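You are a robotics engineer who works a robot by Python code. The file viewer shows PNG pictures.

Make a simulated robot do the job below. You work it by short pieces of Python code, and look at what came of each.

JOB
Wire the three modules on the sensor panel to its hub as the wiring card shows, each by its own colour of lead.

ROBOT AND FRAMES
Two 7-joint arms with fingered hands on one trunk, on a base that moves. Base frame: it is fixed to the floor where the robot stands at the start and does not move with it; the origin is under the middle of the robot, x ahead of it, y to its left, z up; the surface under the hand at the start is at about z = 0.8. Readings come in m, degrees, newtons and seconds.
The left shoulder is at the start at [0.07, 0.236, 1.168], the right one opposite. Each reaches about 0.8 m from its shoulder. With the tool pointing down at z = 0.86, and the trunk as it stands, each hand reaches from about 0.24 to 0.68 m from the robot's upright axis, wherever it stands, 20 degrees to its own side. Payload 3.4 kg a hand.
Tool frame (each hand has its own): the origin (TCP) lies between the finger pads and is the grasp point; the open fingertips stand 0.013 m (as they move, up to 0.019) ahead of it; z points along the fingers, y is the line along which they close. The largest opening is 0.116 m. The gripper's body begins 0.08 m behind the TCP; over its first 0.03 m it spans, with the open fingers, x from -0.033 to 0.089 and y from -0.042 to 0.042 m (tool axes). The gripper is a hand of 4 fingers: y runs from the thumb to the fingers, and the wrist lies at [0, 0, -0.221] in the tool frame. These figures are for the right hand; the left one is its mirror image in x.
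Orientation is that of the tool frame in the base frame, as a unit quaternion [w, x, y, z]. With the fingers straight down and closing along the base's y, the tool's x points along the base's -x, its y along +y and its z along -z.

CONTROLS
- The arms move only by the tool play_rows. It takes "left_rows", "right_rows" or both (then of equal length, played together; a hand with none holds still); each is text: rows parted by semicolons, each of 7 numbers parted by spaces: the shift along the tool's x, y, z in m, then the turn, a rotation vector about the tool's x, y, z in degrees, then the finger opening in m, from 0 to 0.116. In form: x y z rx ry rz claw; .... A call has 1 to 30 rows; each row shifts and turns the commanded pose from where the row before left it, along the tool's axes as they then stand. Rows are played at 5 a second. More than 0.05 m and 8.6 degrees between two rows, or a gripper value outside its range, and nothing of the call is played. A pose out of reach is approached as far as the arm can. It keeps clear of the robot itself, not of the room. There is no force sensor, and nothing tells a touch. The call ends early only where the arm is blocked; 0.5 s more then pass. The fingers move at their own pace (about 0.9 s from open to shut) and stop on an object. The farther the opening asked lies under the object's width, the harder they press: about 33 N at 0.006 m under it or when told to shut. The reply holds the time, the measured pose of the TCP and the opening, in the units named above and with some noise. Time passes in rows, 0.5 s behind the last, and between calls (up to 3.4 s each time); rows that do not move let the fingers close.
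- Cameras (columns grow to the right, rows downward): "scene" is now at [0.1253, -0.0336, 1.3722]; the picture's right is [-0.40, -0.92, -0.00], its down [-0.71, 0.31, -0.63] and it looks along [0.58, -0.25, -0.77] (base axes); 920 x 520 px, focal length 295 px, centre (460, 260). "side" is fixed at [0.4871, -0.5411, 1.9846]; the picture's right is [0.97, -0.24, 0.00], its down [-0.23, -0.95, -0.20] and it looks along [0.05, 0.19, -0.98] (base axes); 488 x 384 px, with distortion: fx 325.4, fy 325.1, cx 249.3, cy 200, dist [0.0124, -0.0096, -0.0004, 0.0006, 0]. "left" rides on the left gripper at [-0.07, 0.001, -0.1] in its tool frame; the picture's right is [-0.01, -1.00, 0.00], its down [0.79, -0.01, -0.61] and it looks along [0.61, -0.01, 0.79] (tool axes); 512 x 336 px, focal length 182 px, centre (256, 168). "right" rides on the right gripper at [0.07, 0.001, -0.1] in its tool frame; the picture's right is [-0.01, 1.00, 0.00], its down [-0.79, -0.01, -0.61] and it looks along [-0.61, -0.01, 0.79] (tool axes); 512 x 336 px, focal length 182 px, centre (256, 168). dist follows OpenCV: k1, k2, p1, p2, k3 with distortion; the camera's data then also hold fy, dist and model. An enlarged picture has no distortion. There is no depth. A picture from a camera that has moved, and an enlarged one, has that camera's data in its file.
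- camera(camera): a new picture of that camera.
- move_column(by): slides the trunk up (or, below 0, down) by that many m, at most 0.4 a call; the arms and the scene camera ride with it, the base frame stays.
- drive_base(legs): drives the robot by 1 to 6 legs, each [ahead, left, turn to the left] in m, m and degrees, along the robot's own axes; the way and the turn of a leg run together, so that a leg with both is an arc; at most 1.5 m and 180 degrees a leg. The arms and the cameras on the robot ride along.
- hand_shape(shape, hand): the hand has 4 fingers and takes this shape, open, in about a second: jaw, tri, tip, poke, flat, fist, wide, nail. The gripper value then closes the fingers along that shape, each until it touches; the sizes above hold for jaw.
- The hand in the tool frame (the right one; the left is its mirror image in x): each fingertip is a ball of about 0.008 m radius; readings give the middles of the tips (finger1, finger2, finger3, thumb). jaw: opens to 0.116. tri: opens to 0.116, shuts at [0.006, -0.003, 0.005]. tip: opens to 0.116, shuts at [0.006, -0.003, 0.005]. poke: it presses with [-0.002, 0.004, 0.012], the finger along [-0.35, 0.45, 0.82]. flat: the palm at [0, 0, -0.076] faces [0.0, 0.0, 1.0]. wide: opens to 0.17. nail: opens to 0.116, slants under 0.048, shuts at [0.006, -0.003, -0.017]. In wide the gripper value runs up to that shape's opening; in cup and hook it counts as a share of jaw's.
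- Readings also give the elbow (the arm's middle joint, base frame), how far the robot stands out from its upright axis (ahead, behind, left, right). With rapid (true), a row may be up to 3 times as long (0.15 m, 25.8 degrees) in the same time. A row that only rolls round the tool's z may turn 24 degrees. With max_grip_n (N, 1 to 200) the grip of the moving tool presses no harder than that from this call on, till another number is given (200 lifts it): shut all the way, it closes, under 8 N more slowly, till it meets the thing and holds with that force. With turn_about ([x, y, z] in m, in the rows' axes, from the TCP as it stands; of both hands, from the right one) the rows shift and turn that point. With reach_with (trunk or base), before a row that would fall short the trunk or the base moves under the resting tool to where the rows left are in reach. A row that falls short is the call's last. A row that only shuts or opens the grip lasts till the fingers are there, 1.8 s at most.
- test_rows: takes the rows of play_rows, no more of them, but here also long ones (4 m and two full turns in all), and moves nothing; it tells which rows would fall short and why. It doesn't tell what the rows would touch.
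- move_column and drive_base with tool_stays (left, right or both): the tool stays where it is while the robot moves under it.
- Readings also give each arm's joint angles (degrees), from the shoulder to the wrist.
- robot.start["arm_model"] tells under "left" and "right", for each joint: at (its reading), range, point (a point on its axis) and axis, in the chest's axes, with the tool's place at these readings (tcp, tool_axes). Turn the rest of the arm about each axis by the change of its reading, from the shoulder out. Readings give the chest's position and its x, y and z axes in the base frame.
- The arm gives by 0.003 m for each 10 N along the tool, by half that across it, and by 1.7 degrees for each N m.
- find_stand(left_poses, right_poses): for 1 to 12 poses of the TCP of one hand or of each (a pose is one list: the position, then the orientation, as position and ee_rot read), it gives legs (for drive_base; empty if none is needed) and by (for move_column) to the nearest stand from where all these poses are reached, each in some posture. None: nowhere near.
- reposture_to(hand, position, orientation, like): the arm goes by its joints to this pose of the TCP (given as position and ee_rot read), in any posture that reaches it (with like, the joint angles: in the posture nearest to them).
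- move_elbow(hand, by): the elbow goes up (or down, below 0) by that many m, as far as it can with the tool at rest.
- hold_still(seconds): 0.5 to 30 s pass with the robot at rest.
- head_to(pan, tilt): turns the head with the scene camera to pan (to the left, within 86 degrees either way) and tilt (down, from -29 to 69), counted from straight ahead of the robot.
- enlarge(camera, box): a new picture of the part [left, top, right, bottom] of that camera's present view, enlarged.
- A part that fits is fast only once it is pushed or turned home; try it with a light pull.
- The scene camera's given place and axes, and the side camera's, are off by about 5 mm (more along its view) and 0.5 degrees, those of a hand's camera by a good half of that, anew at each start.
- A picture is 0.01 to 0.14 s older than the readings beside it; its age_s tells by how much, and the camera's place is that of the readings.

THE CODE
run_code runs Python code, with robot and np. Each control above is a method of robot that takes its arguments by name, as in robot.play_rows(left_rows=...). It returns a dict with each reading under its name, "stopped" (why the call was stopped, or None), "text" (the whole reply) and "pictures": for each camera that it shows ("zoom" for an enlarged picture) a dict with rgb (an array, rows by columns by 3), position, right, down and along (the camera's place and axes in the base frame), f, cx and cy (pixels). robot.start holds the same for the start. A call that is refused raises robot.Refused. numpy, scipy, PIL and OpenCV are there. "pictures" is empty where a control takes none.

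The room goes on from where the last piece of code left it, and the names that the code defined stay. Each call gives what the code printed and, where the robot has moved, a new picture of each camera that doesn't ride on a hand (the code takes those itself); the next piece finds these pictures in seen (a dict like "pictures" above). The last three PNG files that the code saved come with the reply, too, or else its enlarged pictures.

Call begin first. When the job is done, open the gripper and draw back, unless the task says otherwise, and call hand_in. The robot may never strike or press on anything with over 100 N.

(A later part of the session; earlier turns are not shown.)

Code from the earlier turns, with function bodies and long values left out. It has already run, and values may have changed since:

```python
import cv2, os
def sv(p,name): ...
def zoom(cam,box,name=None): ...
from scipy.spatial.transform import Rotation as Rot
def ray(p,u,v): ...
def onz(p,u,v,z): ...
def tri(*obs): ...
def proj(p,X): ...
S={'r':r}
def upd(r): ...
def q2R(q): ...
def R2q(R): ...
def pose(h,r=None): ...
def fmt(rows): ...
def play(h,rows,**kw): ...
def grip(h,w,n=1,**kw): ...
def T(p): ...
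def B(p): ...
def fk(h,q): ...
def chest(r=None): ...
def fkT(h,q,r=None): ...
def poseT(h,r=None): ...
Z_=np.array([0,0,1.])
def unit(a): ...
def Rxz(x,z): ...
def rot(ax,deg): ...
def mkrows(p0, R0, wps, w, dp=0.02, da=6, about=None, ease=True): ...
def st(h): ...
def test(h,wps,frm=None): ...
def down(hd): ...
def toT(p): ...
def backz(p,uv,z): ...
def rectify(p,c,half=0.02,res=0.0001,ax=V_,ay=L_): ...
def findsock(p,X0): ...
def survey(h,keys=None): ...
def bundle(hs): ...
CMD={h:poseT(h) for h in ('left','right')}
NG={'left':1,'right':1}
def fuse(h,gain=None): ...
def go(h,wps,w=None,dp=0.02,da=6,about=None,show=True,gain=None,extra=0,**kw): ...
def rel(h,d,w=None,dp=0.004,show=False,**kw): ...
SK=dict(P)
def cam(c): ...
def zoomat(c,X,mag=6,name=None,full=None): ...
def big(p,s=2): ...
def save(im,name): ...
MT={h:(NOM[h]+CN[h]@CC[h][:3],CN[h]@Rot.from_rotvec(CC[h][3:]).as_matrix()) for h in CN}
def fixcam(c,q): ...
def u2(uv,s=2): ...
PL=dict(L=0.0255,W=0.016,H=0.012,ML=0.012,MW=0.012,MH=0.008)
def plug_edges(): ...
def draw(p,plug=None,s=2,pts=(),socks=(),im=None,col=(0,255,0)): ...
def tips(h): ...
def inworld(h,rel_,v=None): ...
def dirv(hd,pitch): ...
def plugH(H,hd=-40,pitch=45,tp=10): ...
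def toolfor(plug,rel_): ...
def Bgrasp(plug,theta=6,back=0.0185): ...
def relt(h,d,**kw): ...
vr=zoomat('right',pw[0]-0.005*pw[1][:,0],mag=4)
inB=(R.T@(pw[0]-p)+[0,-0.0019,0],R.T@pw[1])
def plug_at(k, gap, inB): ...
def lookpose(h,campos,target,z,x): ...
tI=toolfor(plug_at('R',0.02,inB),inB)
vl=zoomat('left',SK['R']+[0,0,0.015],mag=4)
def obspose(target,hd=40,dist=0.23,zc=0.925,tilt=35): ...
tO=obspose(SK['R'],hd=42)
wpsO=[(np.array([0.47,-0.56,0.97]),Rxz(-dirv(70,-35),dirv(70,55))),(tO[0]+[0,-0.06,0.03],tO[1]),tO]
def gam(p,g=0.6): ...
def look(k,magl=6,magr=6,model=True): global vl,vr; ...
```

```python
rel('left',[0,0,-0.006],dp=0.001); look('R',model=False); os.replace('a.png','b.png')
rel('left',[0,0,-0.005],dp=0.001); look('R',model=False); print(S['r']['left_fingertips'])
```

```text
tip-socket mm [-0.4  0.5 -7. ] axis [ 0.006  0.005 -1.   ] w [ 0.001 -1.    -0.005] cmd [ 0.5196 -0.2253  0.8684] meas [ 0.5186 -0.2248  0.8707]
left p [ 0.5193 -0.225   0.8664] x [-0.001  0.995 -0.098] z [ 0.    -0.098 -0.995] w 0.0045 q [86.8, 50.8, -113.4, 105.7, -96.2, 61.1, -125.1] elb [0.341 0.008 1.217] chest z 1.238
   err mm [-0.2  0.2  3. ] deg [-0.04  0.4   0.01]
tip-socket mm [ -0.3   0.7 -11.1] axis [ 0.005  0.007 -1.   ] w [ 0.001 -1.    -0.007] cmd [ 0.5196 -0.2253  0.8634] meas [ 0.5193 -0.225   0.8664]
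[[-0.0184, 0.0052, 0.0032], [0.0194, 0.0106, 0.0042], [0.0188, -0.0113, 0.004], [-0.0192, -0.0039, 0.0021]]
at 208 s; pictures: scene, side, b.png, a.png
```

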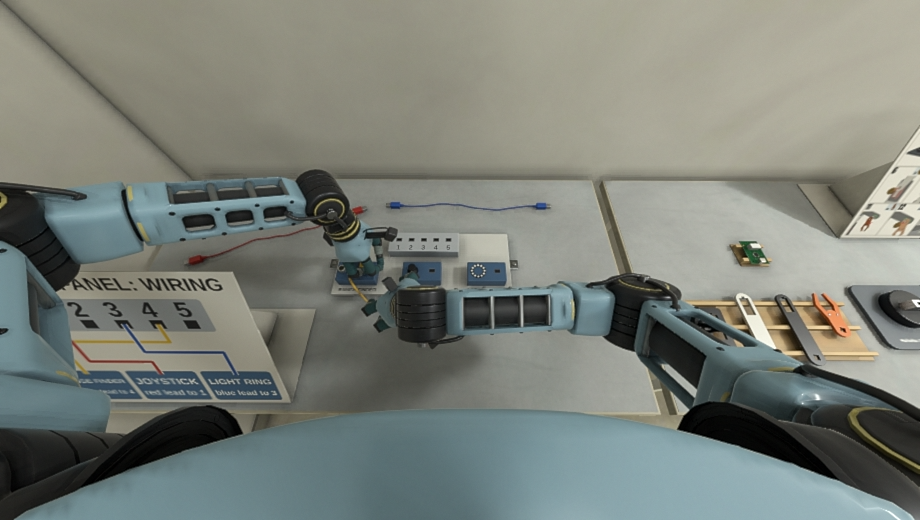

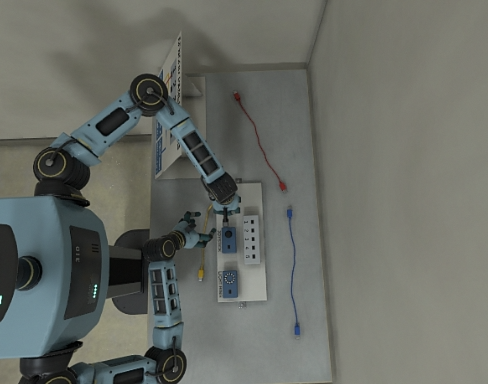

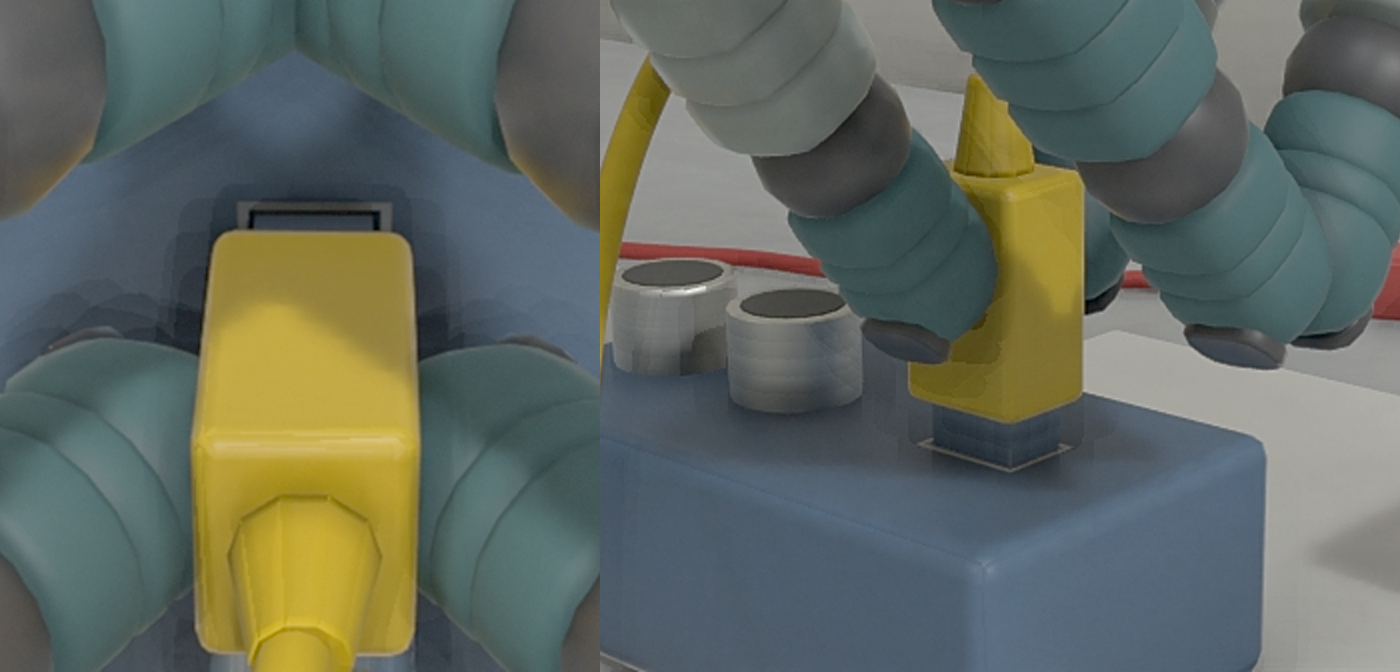

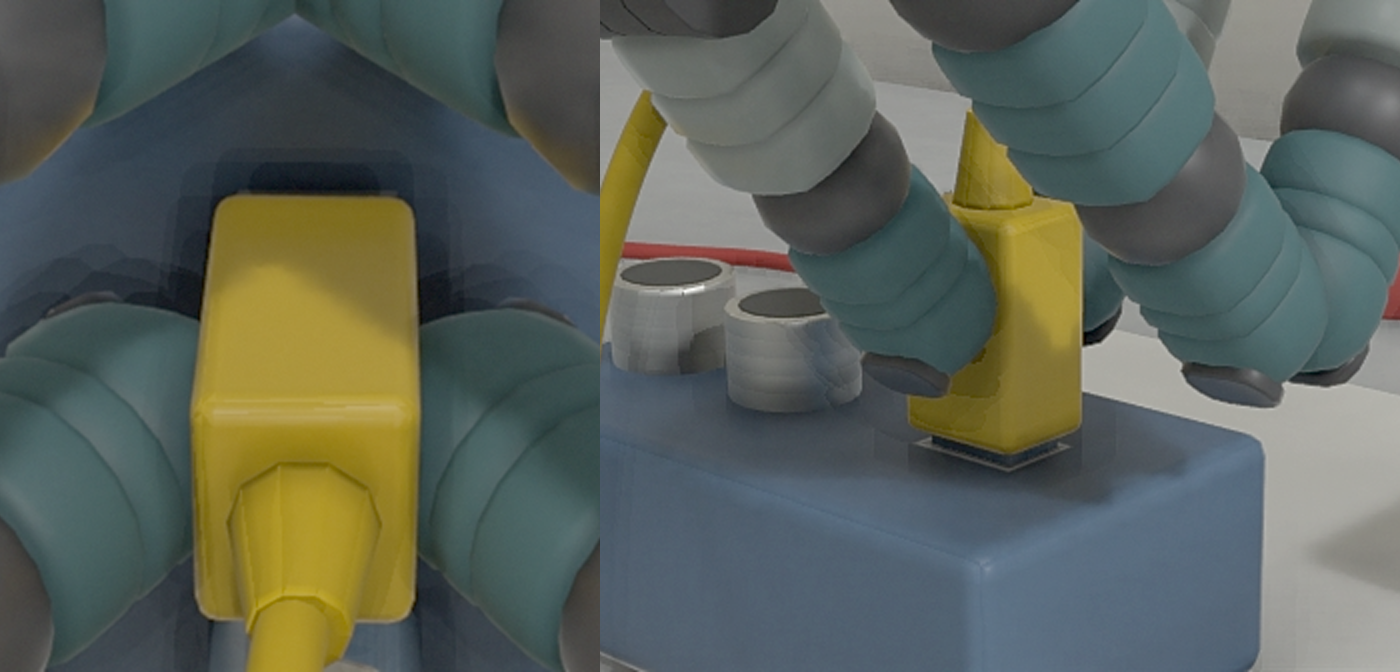

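```python
ims=[]
def peek(k,crop=(300,180,724,520)):
    vr=zoomat('right',SK[k]+[0,0,0.012],mag=6); i2=big(gam(vr))
    if vr['down'][2]>0: i2=i2[::-1,::-1]
    print('cmd z %.4f meas z %.4f'%(CMD['left'][0][2],poseT('left')[0][2]),S['r']['left_gripper_width'])
    return i2[crop[1]:crop[3],crop[0]:crop[2]]
for i in range(3):
    rel('left',[0,0,-0.002],dp=0.001,extra=1); ims.append(peek('R'))
save(np.hstack(ims),'a.png')
```

```text
cmd z 0.8614 meas z 0.8640 0.0045
left p [ 0.5198 -0.2257  0.8635] x [-0.001  0.995 -0.098] z [ 0.003 -0.098 -0.995] w 0.0045 q [86.5, 50.6, -113.4, 105.4, -96.5, 60.8, -125.0] elb [0.343 0.008 1.217] chest z 1.2376
   err mm [ 0.2 -0.4  4.1] deg [-0.2   0.41  0.02]
cmd z 0.8594 meas z 0.8635 0.0045
left p [ 0.5196 -0.2246  0.8644] x [-0.001  0.996 -0.093] z [ 0.004 -0.093 -0.996] w 0.0046 q [86.4, 50.4, -113.4, 105.3, -96.6, 60.9, -124.9] elb [0.343 0.007 1.213] chest z 1.2376
   err mm [0.1 0.7 7. ] deg [-0.26  0.66  0.03]
cmd z 0.8644 meas z 0.8644 0.0046
at 212 s; pictures: scene, side, a.png
```

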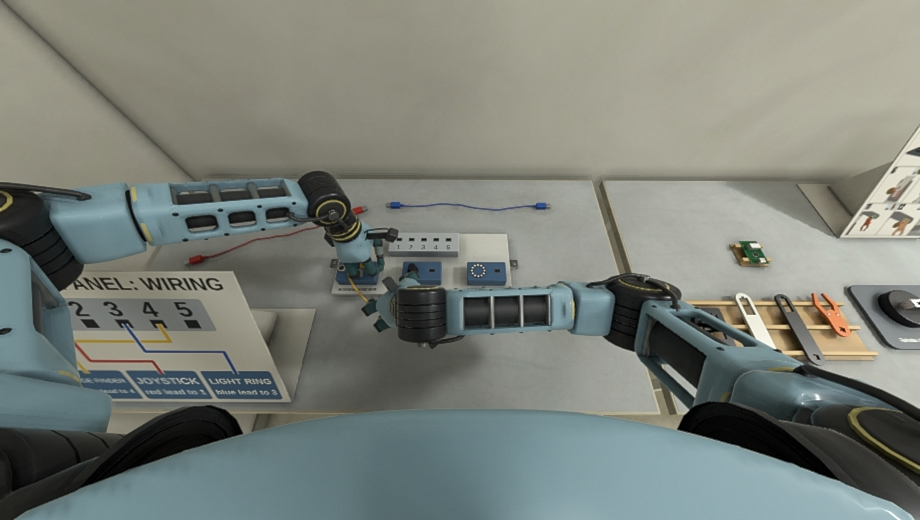

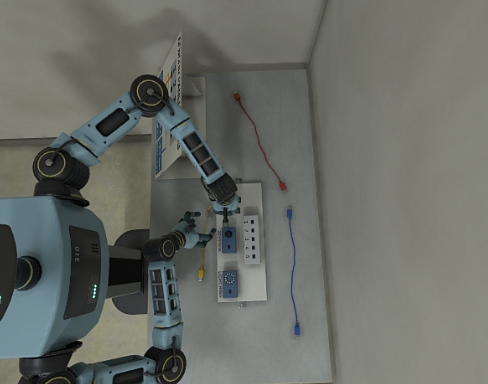

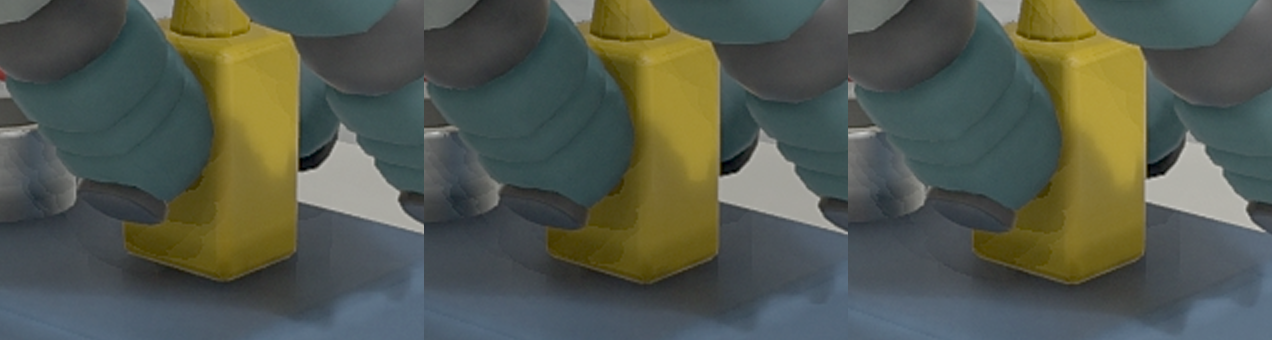

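```python
CMD['left']=(np.array([0.5196,-0.2253,0.8574]),tI[1])
def fuse(h,gain=None):
    p,R=poseT(h); pc,Rc=CMD[h]; e=p-pc; ev=Rot.from_matrix(Rc.T@R).as_rotvec()
    if gain==0 and not S['r'].get('stopped') and np.linalg.norm(e)<0.012: pass
    elif np.linalg.norm(e)>0.005 or np.degrees(np.linalg.norm(ev))>1.5:
        CMD[h]=(p,R); NG[h]=1; print('   (CMD reset)')
    else:
        NG[h]+=1; g=max(1/NG[h],0.1) if gain is None else gain
        CMD[h]=(pc+g*e,Rc@Rot.from_rotvec(g*ev).as_matrix())
    return e,np.degrees(ev)
ims=[]
rel('left',[0,0,0.007],dp=0.002); ims.append(peek('R'))
rel('left',[0,0,0.002],dp=0.001,extra=2); ims.append(peek('R'))
rel('left',[0,0,-0.007],dp=0.002,extra=1); rel('left',[0,0,0.0045],dp=0.002)
grip('left',0.026,n=2); ims.append(peek('R'))
save(np.hstack(ims),'a.png')
sv(cam('right'),'b.png')
```

```text
cmd z 0.8644 meas z 0.8655 0.0045
cmd z 0.8664 meas z 0.8657 0.0045
left p [ 0.5196 -0.2245  0.8645] x [-0.004  0.995 -0.099] z [ 0.005 -0.099 -0.995] w 0.0045 q [86.6, 50.4, -114.2, 105.2, -96.4, 60.0, -125.0] elb [0.345 0.008 1.217] chest z 1.2409
   err mm [0.  0.8 5.1] deg [-0.3   0.36 -0.13]
cmd z 0.8639 meas z 0.8646 0.0265
at 219 s; pictures: scene, side, a.png, b.png
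```

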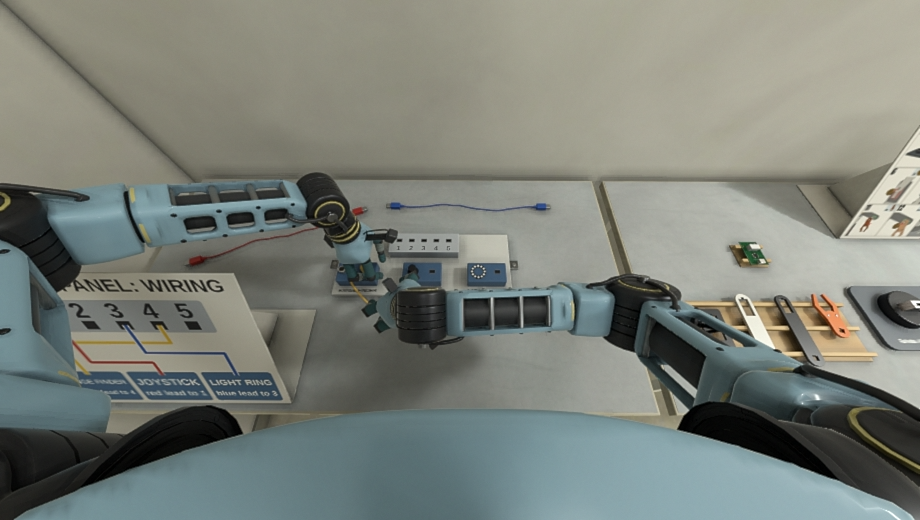

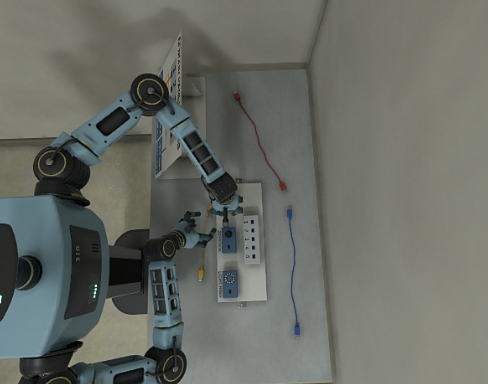

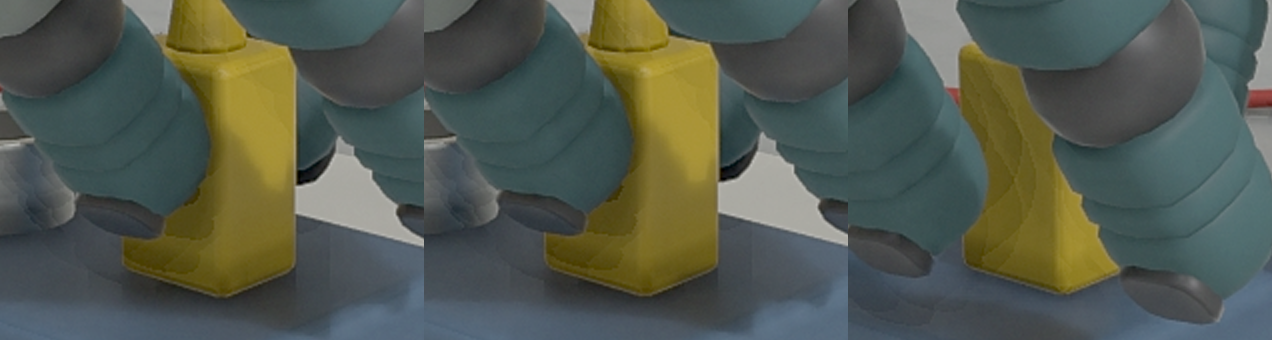

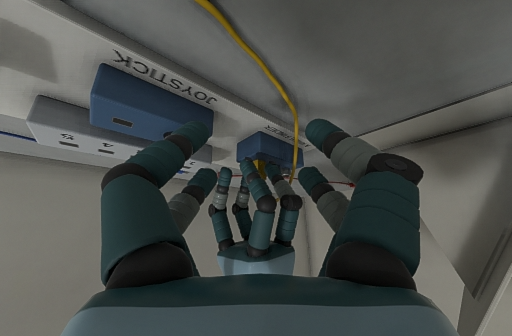

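```python
rel('left',[0,-0.008,0.05],dp=0.008)
vr=zoomat('right',SK['R']+[0,0,0.03],mag=3); save(big(gam(vr))[::-1,::-1],'a.png')
rel('left',[0.0,-0.01,0.07],dp=0.015)
vr=zoomat('right',SK['R']+[0,0,0.012],mag=6); save(big(gam(vr))[::-1,::-1],'b.png')
go('right',[(tO[0]+[0,-0.08,0.05],tO[1]),(np.array([0.47,-0.66,1.0]),down(-90))])
go('left',(np.array([0.60,-0.20,1.08]),down(120)))
zoomat('scene',[0.55,-0.36,0.83],mag=3,name='c.png');
```

```text
right p [ 0.4702 -0.6602  0.9989] x [-0.006 -1.     0.001] z [ 0.004 -0.001 -1.   ] w 0.0594 q [65.1, 67.8, -67.0, 127.7, -97.7, 95.2, 58.8] elb [ 0.284 -0.902  1.197] chest z 1.2384
   err mm [ 0.2 -0.2 -1.1] deg [0.25 0.06 0.34]
left p [ 0.5987 -0.201   1.0795] x [-0.502  0.865  0.006] z [-0.002  0.005 -1.   ] w 0.0265 q [107.8, 44.8, -103.2, 90.6, -77.6, 89.5, -106.5] elb [ 0.356 -0.012  1.298] chest z 1.2384
   err mm [-1.3 -1.  -0.5] deg [-0.05  0.32 -0.14]
at 232 s; pictures: scene, side, a.png, b.png, c.png
```

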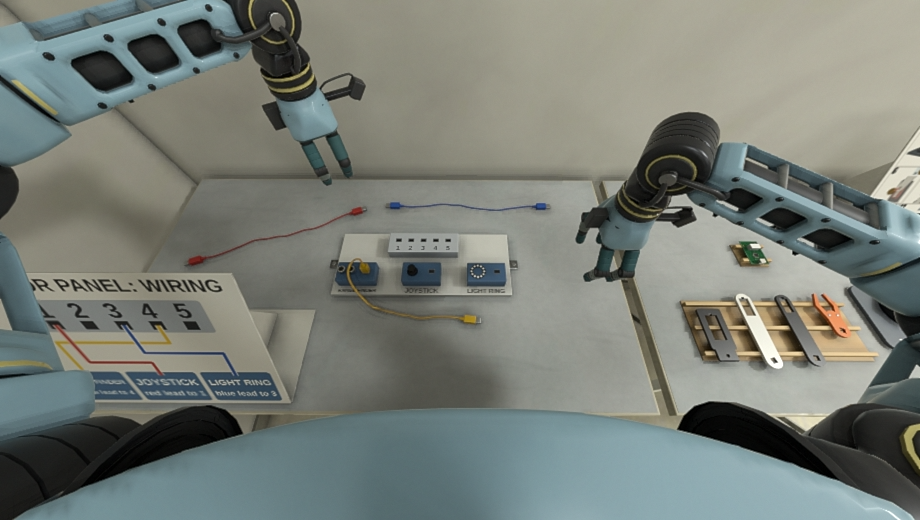

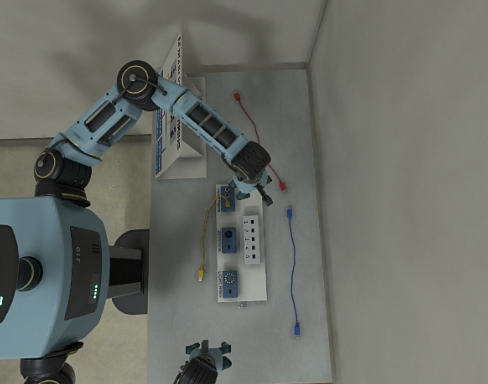

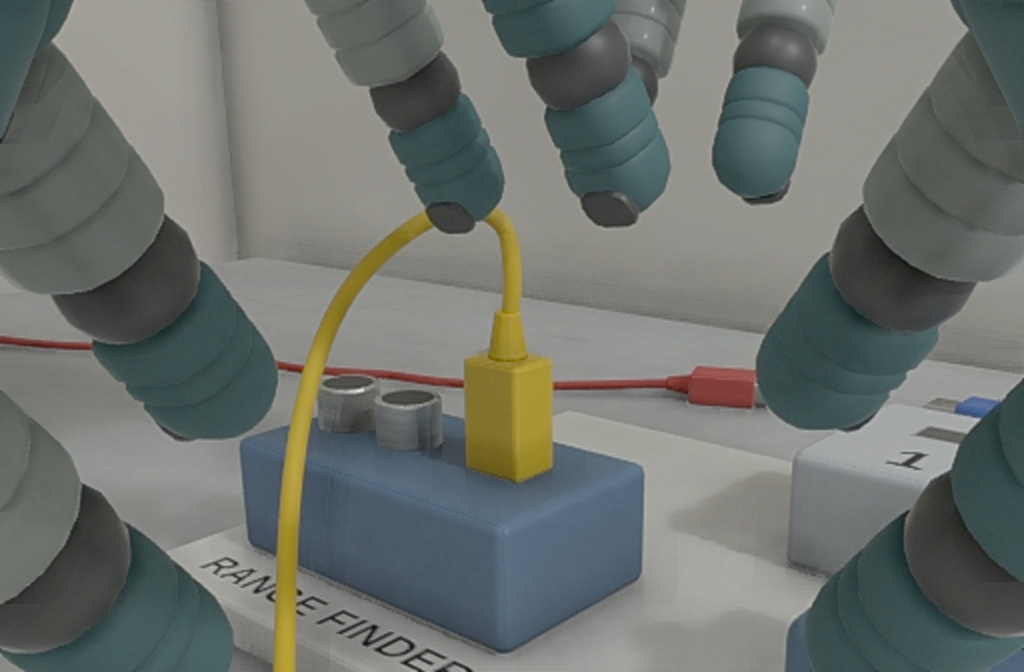

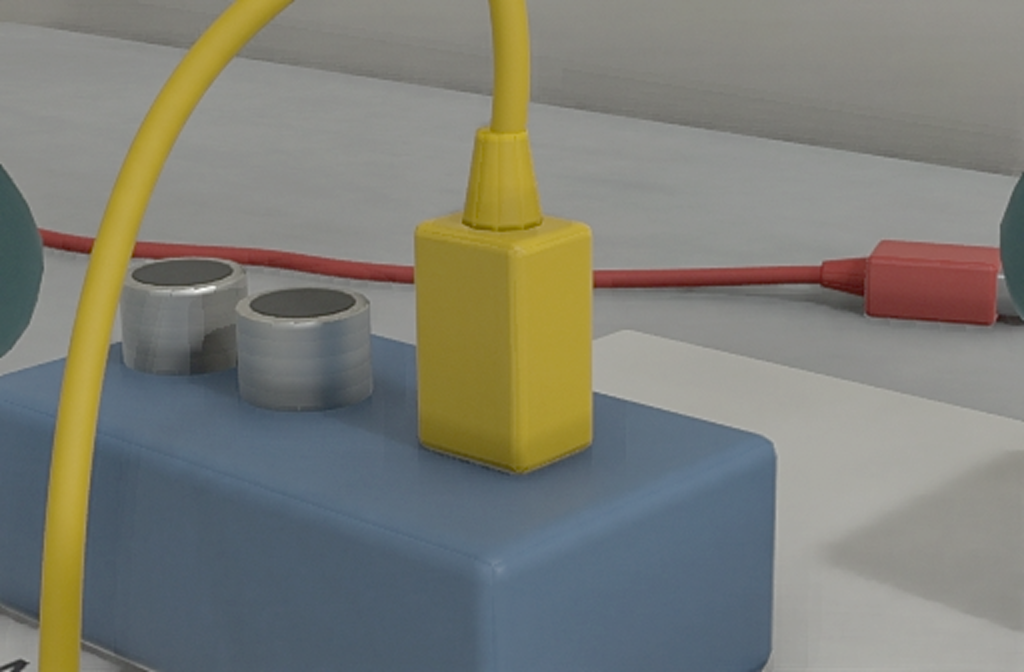

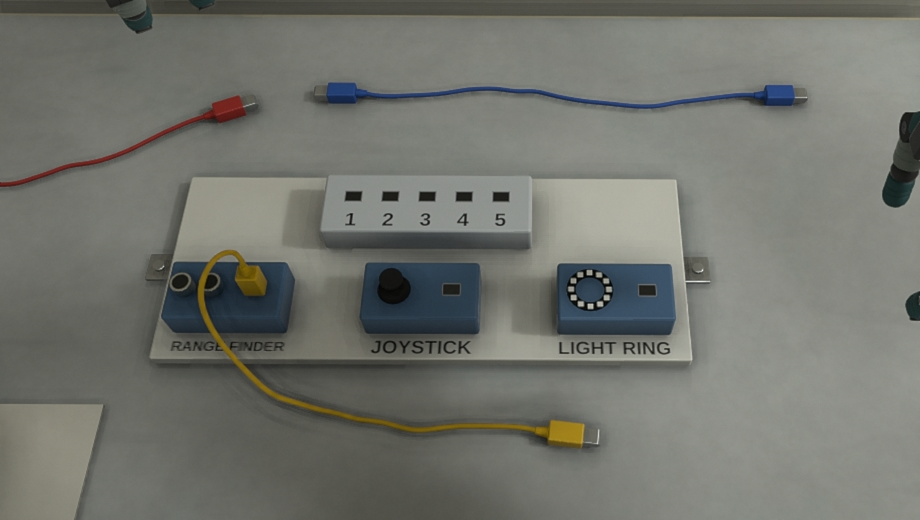

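```python
def resync():
    for h in ('left','right'): CMD[h]=poseT(h); NG[h]=1
    x,y,hd=S['r']['robot x, y, heading']; print('robot',T([x,y,0])[:2],hd+12)
vs=zoomat('scene',[0.726,-0.137,0.806],mag=6); save(draw(vs,(np.array([0.732,-0.150,0.806]),rot(Z_,-66)),s=1),'b.png')
upd(robot.drive_base(legs=[[0.07,0,0]])); resync()
go('left',(np.array([0.735,-0.165,0.88]),down(114)),w=0.06)
v=zoomat('left',[0.726,-0.137,0.806],mag=4); save(draw(gam(v),(np.array([0.732,-0.150,0.806]),rot(Z_,-66))),'a.png')
```

```text
robot [ 0.157  -0.4232] 1.0
left p [ 0.7358 -0.165   0.8779] x [-0.406  0.914  0.004] z [ 0.     0.004 -1.   ] w 0.0594 q [83.4, 31.8, -106.6, 59.7, -84.9, 69.8, -129.2] elb [ 0.465 -0.064  1.202] chest z 1.2396
   err mm [ 0.8 -0.  -2.1] deg [-0.11  0.23  0.07]
at 237 s; pictures: scene, side, b.png, a.png
```

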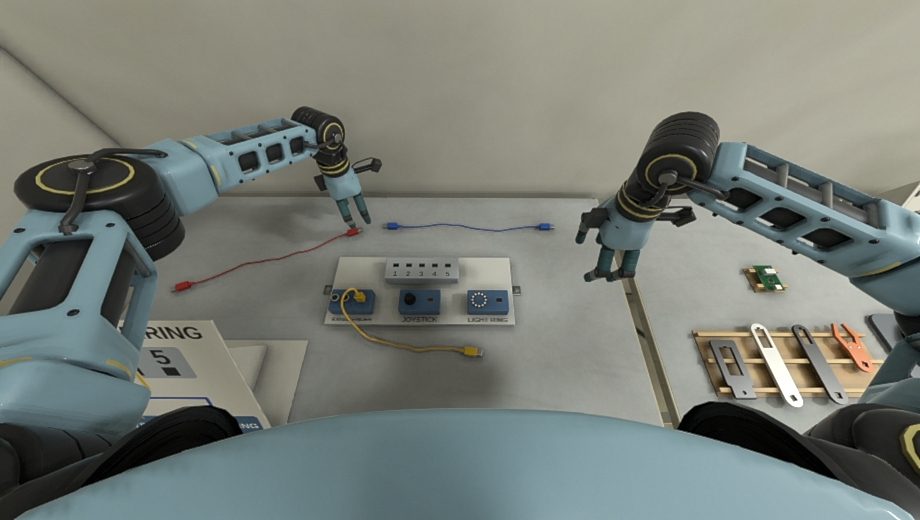

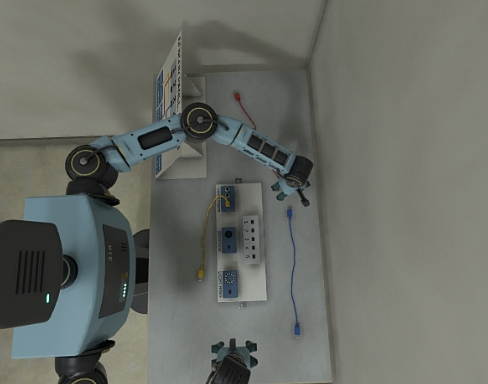

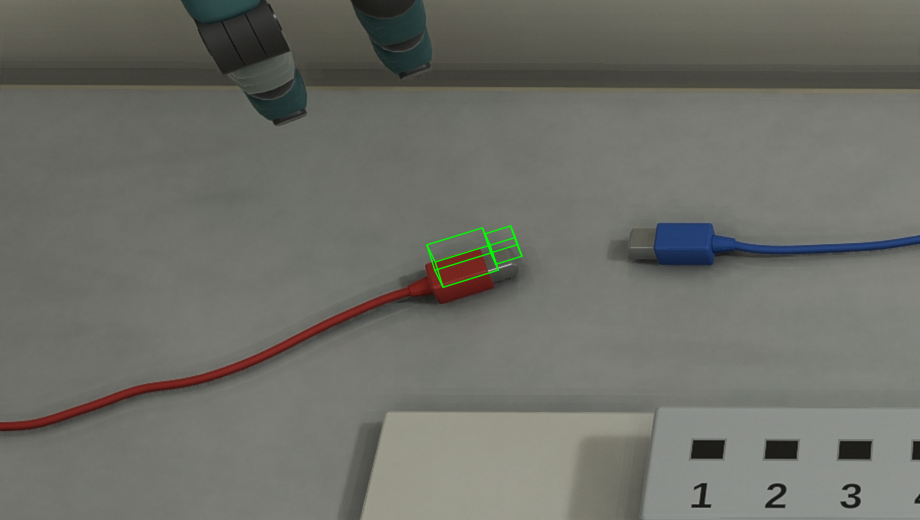

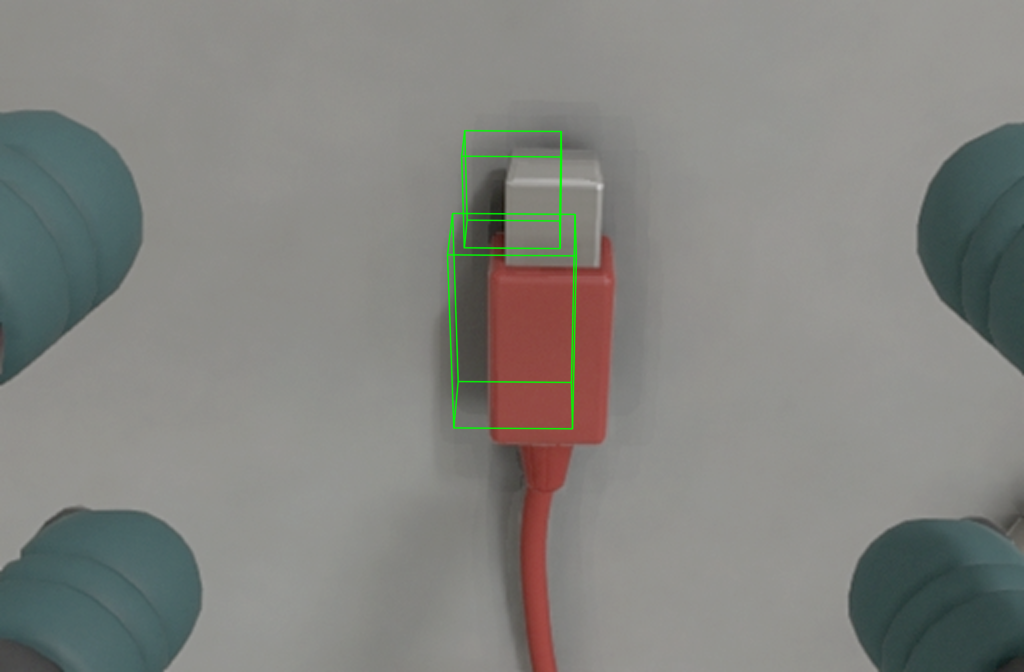

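```python
from scipy.optimize import minimize
def cmask(rgb,col):
    h,s,v=cv2.split(cv2.cvtColor(rgb,cv2.COLOR_RGB2HSV)); h=h.astype(int)
    hm={'red':(h<9)|(h>170),'yellow':(h>15)&(h<32),'blue':(h>107)&(h<122)}[col]
    return (hm&(s>(135 if col=='blue' else 115))&(v>25)).astype(np.float32)
def projN(p,X):
    d=X-p['position']; z=d@p['along']; return np.c_[p['cx']+p['f']*(d@p['right'])/z,p['cy']+p['f']*(d@p['down'])/z]
def boxpts(x0,x1,w,t,r=0.0007):
    P=[]
    for x,sx in ((x0,1),(x1,-1)):
        for j in (1,-1):
            for k in (1,-1):
                P+=[[x+sx*r,j*w/2,k*(t/2-r)],[x,j*(w/2-r),k*(t/2-r)],[x+sx*r,j*(w/2-r),k*t/2]]
    return np.array(P)
BODY=boxpts(-PL['L'],0,PL['W'],PL['H']); METAL=boxpts(0,PL['ML'],PL['MW'],PL['MH'],0.0003)
an=np.linspace(0,2*np.pi,10,endpoint=False)
CONE=np.array([[-PL['L'],0.004*np.cos(t),0.004*np.sin(t)] for t in an]+[[-PL['L']-0.0085,0.0026*np.cos(t),0.0026*np.sin(t)] for t in an])
def sil(p,plug,P,shape):
    uv=projN(p,plug[0]+P@plug[1].T); hull=cv2.convexHull(uv.astype(np.float32))[:,0]
    m=np.zeros(shape,np.uint8); cv2.fillConvexPoly(m,np.round(hull*64).astype(np.int32),255,cv2.LINE_AA,6); return m.astype(np.float32)/255
def model(p,plug,shape):
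    m=np.maximum(sil(p,plug,BODY,shape),sil(p,plug,CONE,shape))
    if (p['position']-plug[0])@plug[1][:,0]>0: m=m*(1-sil(p,plug,METAL,shape))
    return m
ZP=0.8058
def fit_table(p,col,X0,hd0):
    m=cv2.GaussianBlur(cmask(p['rgb'],col),(0,0),1.5)
    def f(x):
        pl=(np.array([X0[0]+x[0]/1000,X0[1]+x[1]/1000,ZP]),rot(Z_,hd0+x[2]*3)); return float(((cv2.GaussianBlur(model(p,pl,m.shape),(0,0),1.5)-m)**2).sum())
    best=min(((f([i,j,k]),(i,j,k)) for i in (-12,-6,0,6,12) for j in (-12,-6,0,6,12) for k in (-5,0,5)))[1]
    for sc_ in (3,0.7):
        s=minimize(f,best,method='Nelder-Mead',options=dict(initial_simplex=np.array(best)+np.vstack([np.zeros(3),np.eye(3)*sc_]),xatol=0.03,fatol=0.5)); best=s.x
    x=s.x; hd=hd0+x[2]*3; pl=(np.array([X0[0]+x[0]/1000,X0[1]+x[1]/1000,ZP]),rot(Z_,hd)); print('fit',pl[0],'hd %.1f'%hd,'res %.2f'%(s.fun/model(p,pl,m.shape).sum()))
    return pl,hd
def Apose(h,pl,hd,back,z):
    a=pl[1][:,0]; t=pl[0]-back*a+0.019*a; t[2]=z
    return (t,down(hd if h=='right' else hd+180))
def align_pick(h,col,pl,hd,back=0.0055,z1=0.826):
    t=Apose(h,pl,hd,back,z1); go(h,t,w=0.036,dp=0.012,show=False); upd(robot.hold_still(seconds=0.5))
    v=zoomat(h,pl[0]-0.008*pl[1][:,0],mag=3); pl,hd=fit_table(v,col,pl[0],hd)
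    t=Apose(h,pl,hd,back,0.8137); p,R=v['tool']; d=t[0]-p; dR=t[1]@R.T
    print('move',(d*1000).round(1),np.degrees(Rot.from_matrix(dR).as_rotvec()).round(1))
    pc,Rc=CMD[h]; go(h,[(pc+[d[0],d[1],-0.002],dR@Rc),(pc+d,dR@Rc)],dp=0.003,gain=0)
    v2=zoomat(h,pl[0]-0.008*pl[1][:,0],mag=3)
    return pl,hd,np.hstack([draw(gam(v),pl,pts=[],s=1.5),draw(gam(v2),pl,pts=tips(h),s=1.5)])
pl,hd=fit_table(v,'red',[0.732,-0.150],-66)
pl,hd,im=align_pick('left','red',pl,hd,back=0.011); save(im,'a.png')
```

```text
fit [ 0.7263 -0.1495  0.8058] hd -66.8 res 0.19
fit [ 0.7265 -0.1506  0.8058] hd -67.0 res 0.18
move [ -0.4  -0.5 -11.1] [-0.3  0.1 -0.5]
left p [ 0.7312 -0.1582  0.8162] x [-0.381  0.925 -0.001] z [-0.006 -0.003 -1.   ] w 0.0354 q [75.6, 28.5, -106.5, 51.3, -85.0, 63.9, -135.1] elb [ 0.462 -0.08   1.167] chest z 1.2396
   err mm [ 2.  -0.5  1.6] deg [0.18 0.06 0.33]
at 241 s; pictures: scene, side, a.png
```

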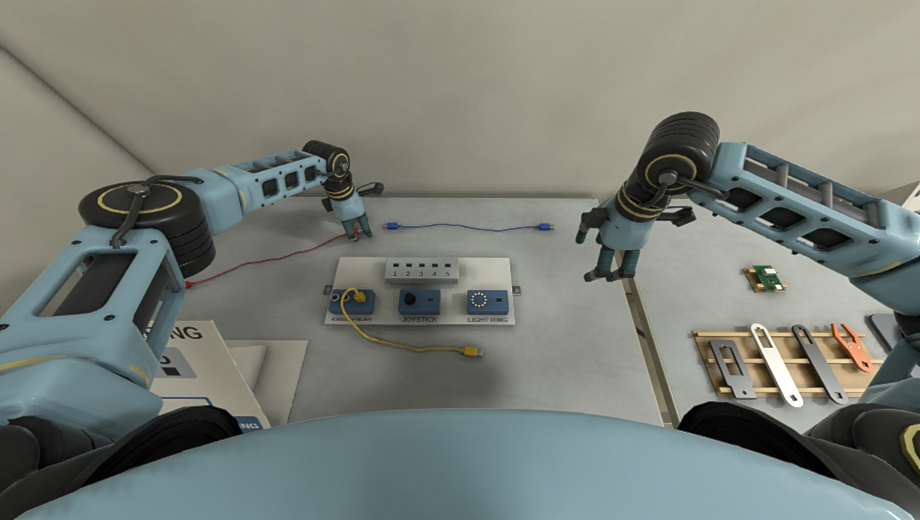

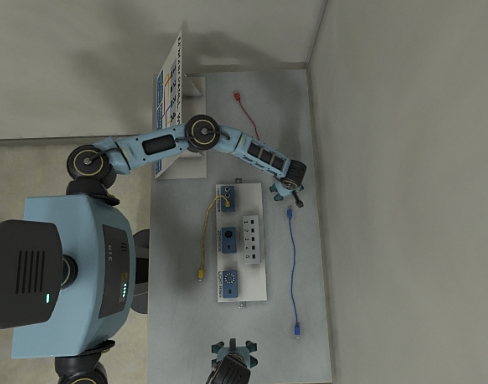

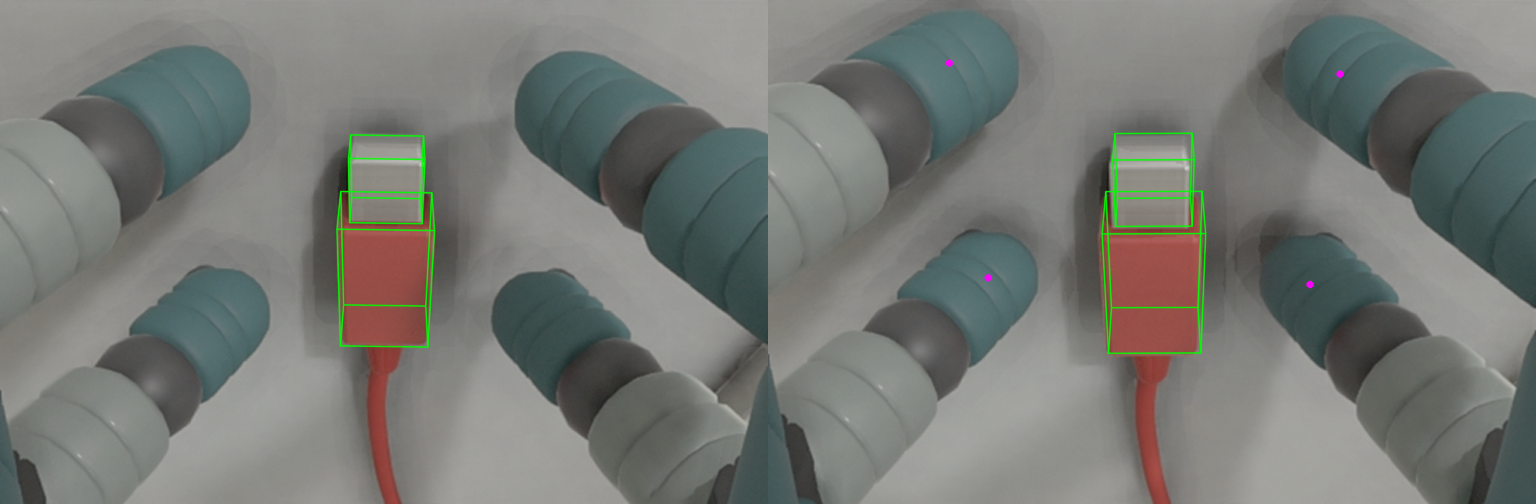

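```python
rel('left',[0,0,-0.001]); grip('left',0.020); r=grip('left',0.008,n=2,max_grip_n=20); print(r['left_gripper_width'],r['left_fingertips'])
v=cam('left'); p,R=v['tool']; inL=(R.T@(pl[0]-p),R.T@pl[1]); print(inL)
rel('left',[0,0,0.03],dp=0.005)
wps=[(np.array([0.71,-0.10,1.0]),down(113)),(np.array([0.68,-0.08,1.14]),down(113)),(np.array([0.66,-0.08,1.25]),down(113))]
test('left',wps)
go('left',wps[0],dp=0.015)
```

```text
0.0122 [[-0.0198, 0.0025, 0.0001], [0.0186, 0.0129, 0.0043], [0.0191, -0.0135, 0.004], [-0.0198, -0.0067, 0.0011]]
(array([0.0073, 0.0001, 0.007 ]), array([[-1.    ,  0.0088, -0.0024],
       [ 0.0089,  1.    , -0.0034],
       [ 0.0024, -0.0035, -1.    ]]))
every row is in reach
left fingertips at the last pose, as now bent (base frame): [[0.634, -0.231, 1.251], [0.636, -0.192, 1.246], [0.611, -0.197, 1.246], [0.624, -0.233, 1.25]]
left p [ 0.7116 -0.1007  0.9999] x [-0.39   0.921 -0.006] z [ 0.002 -0.005 -1.   ] w 0.0122 q [97.5, 48.4, -104.7, 75.0, -82.6, 82.3, -132.5] elb [0.422 0.    1.259] chest z 1.2392
   err mm [ 1.6 -0.7 -0.1] deg [ 0.03 -0.32  0.04]
at 254 s; pictures: scene, side
```

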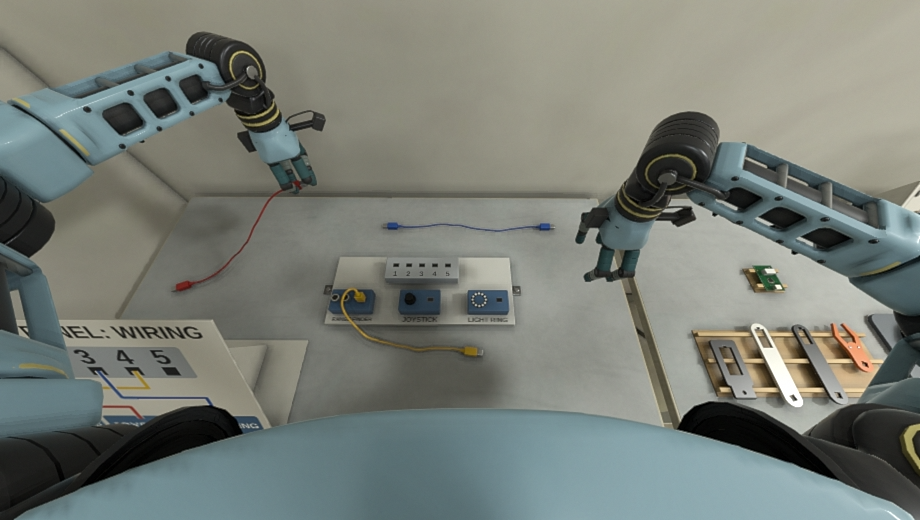

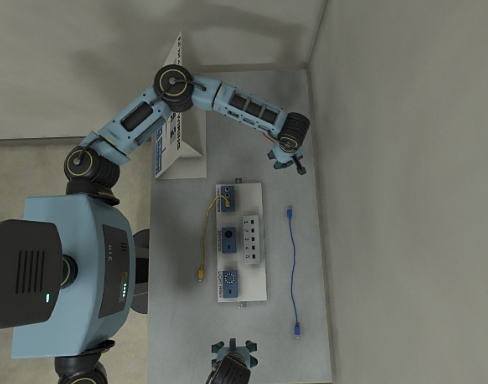

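```python
go('left',wps[1:],dp=0.01)
upd(robot.hold_still(seconds=2))
upd(robot.head_to(pan=10,tilt=42))
```

```text
left p [ 0.6615 -0.0775  1.2485] x [-0.39   0.921 -0.004] z [-0.    -0.004 -1.   ] w 0.0122 q [124.8, 48.3, -100.9, 69.8, -73.1, 112.0, -135.4] elb [ 0.388 -0.     1.351] chest z 1.2387
   err mm [ 1.5  2.5 -1.5] deg [ 0.1  -0.23  0.04]
at 265 s; pictures: scene, side
```

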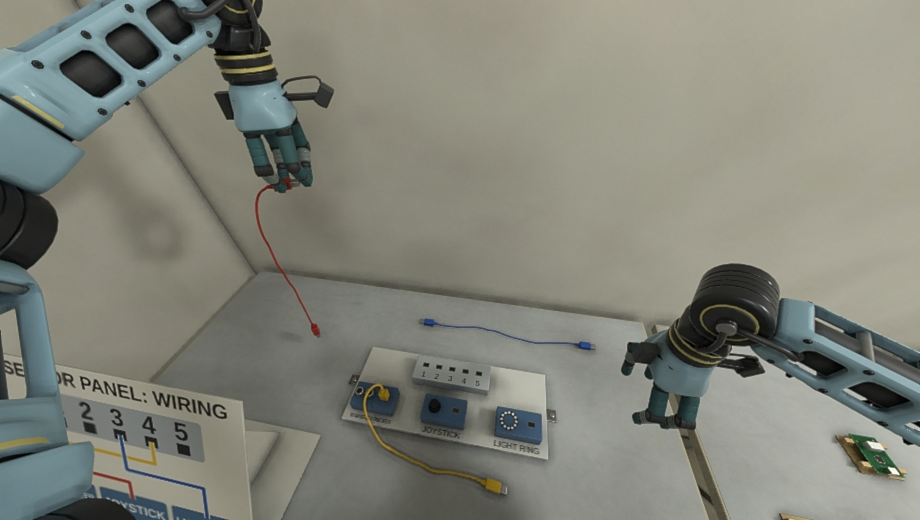

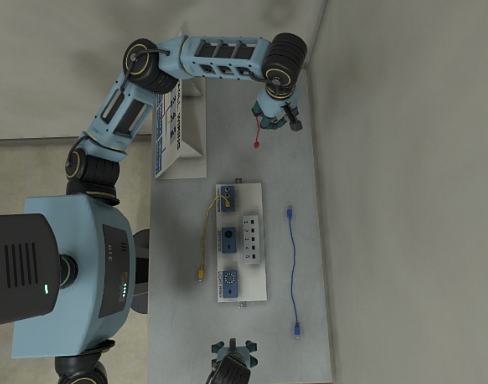

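```python
sc=toT(seen['scene']); sd=toT(seen['side'])
print(tri((sc,318,337),(sd,256.5,147)), tri((sc,315,329),(sd,256.5,145)))
upd(robot.move_column(by=0.08)); resync()
go('right',(np.array([0.45,-0.88,1.10]),down(-90)))
upd(robot.drive_base(legs=[[-0.06,0,0]])); resync(); st('left')
```

```text
(array([0.6299, 0.0078, 0.8337]), [0.0004, 0.0004]) (array([0.6288, 0.0017, 0.8702]), [0.0006, 0.0006])
robot [ 0.1571 -0.4233] 1.0
right p [ 0.4494 -0.8801  1.0991] x [ 0.007 -1.    -0.001] z [-0.004  0.001 -1.   ] w 0.0594 q [62.6, 117.1, -69.4, 127.0, -82.6, 79.5, 12.1] elb [ 0.15  -0.918  1.375] chest z 1.3173
   err mm [-0.6 -0.1 -0.9] deg [-0.25 -0.06 -0.39]
robot [ 0.0965 -0.4266] 0.9000000000000004
left p [ 0.5997 -0.0802  1.3307] x [-0.39   0.921 -0.004] z [ 0.003 -0.004 -1.   ] w 0.0122 q [125.8, 47.8, -102.5, 69.1, -72.2, 111.6, -135.8] elb [ 0.329 -0.003  1.429] chest z 1.3187
at 273 s; pictures: scene, side
```

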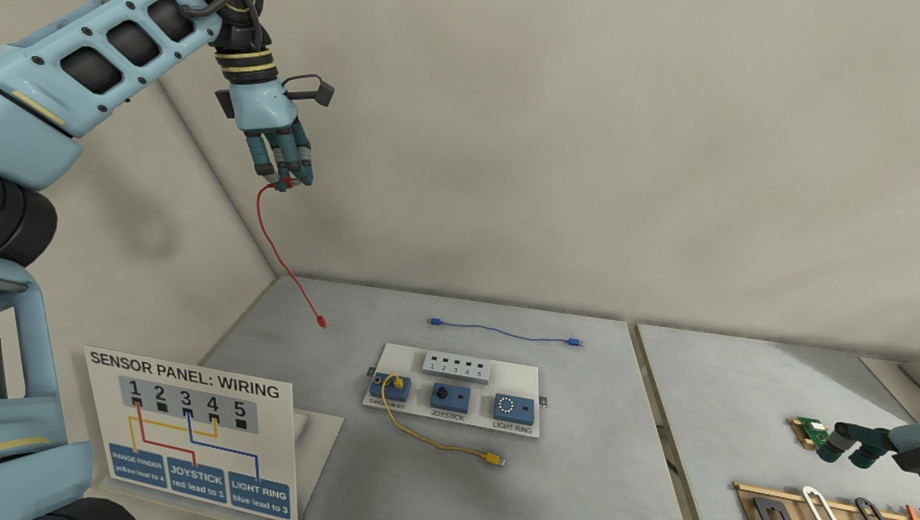

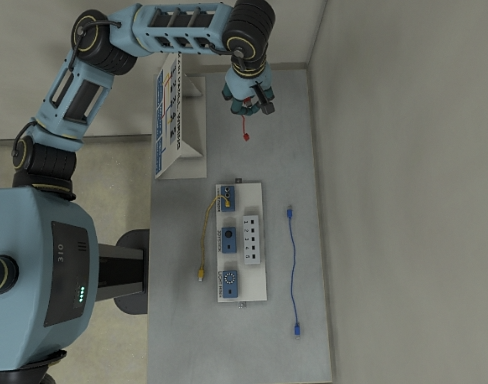

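```python
go('left',(np.array([0.58,-0.40,1.33]),down(90)),dp=0.015)
upd(robot.drive_base(legs=[[-0.06,0,0]])); resync()
wps=[(np.array([0.47,-0.50,1.33]),down(180)),(np.array([0.39,-0.56,1.30]),down(-90))]
test('left',wps+[(np.array([0.38,-0.55,1.19]),down(-90)),(np.array([0.35,-0.36,1.0]),down(-90)),(np.array([0.34,-0.27,0.815]),down(-90))])
upd(robot.head_to(pan=0,tilt=55))
```

```text
left p [ 0.5813 -0.3983  1.3301] x [-0.003  1.    -0.   ] z [-0.003 -0.    -1.   ] w 0.0122 q [122.0, 9.1, -93.7, 63.5, -61.8, 104.8, -123.6] elb [ 0.396 -0.171  1.458] chest z 1.3182
   err mm [1.3 1.7 0.1] deg [ 0.16 -0.02 -0.14]
robot [ 0.0356 -0.4249] 0.9000000000000004
every row is in reach
left fingertips at the last pose, as now bent (base frame): [[0.28, -0.316, 0.814], [0.262, -0.351, 0.81], [0.288, -0.356, 0.81], [0.29, -0.318, 0.813]]
at 285 s; pictures: scene, side
```

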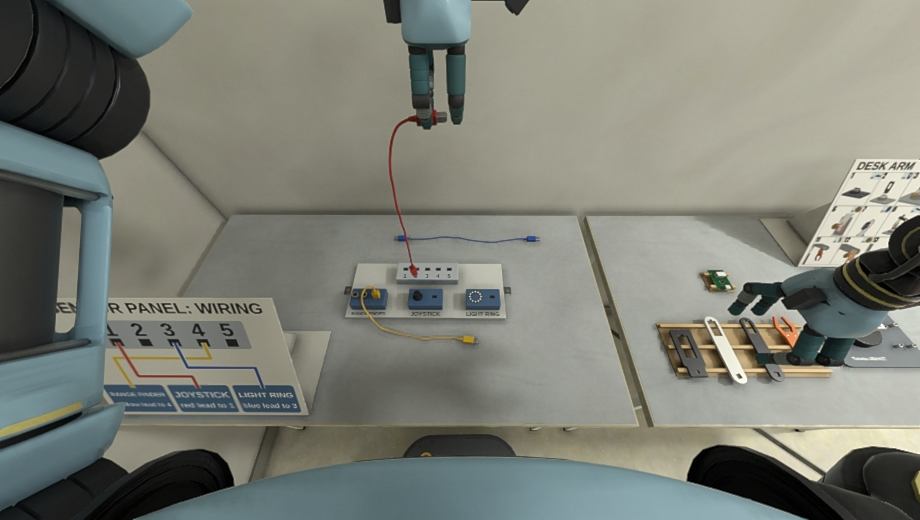

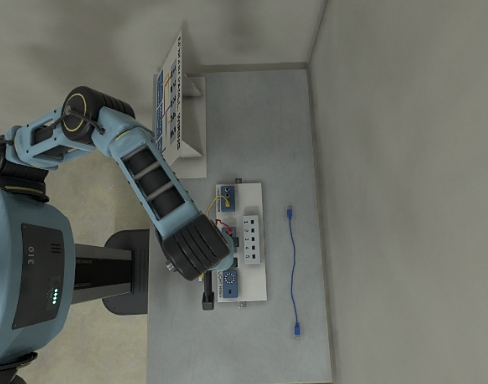

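```python
go('left',wps,dp=0.012,da=4)
go('left',(np.array([0.37,-0.58,1.225]),down(-90)),dp=0.01)
upd(robot.hold_still(seconds=2))
zoomat('scene',[0.38,-0.62,0.85],mag=2.5,name='a.png'); zoomat('side',[0.38,-0.62,0.85],mag=3,name='b.png');
```

```text
left p [ 0.392  -0.5588  1.2994] x [-0.    -1.     0.002] z [-0.004 -0.002 -1.   ] w 0.0122 q [144.6, -13.8, -111.7, 69.1, -27.7, 85.0, 67.6] elb [ 0.264 -0.28   1.522] chest z 1.3165
   err mm [ 2.   1.2 -0.6] deg [-0.23  0.11  0.02]
left p [ 0.3715 -0.5795  1.2233] x [-0.004 -1.     0.001] z [-0.006 -0.001 -1.   ] w 0.0122 q [134.2, -15.0, -106.6, 77.3, -40.4, 77.2, 78.7] elb [ 0.292 -0.289  1.492] chest z 1.3189
   err mm [ 1.5  0.5 -1.7] deg [-0.32  0.03  0.25]
at 303 s; pictures: scene, side, a.png, b.png
```

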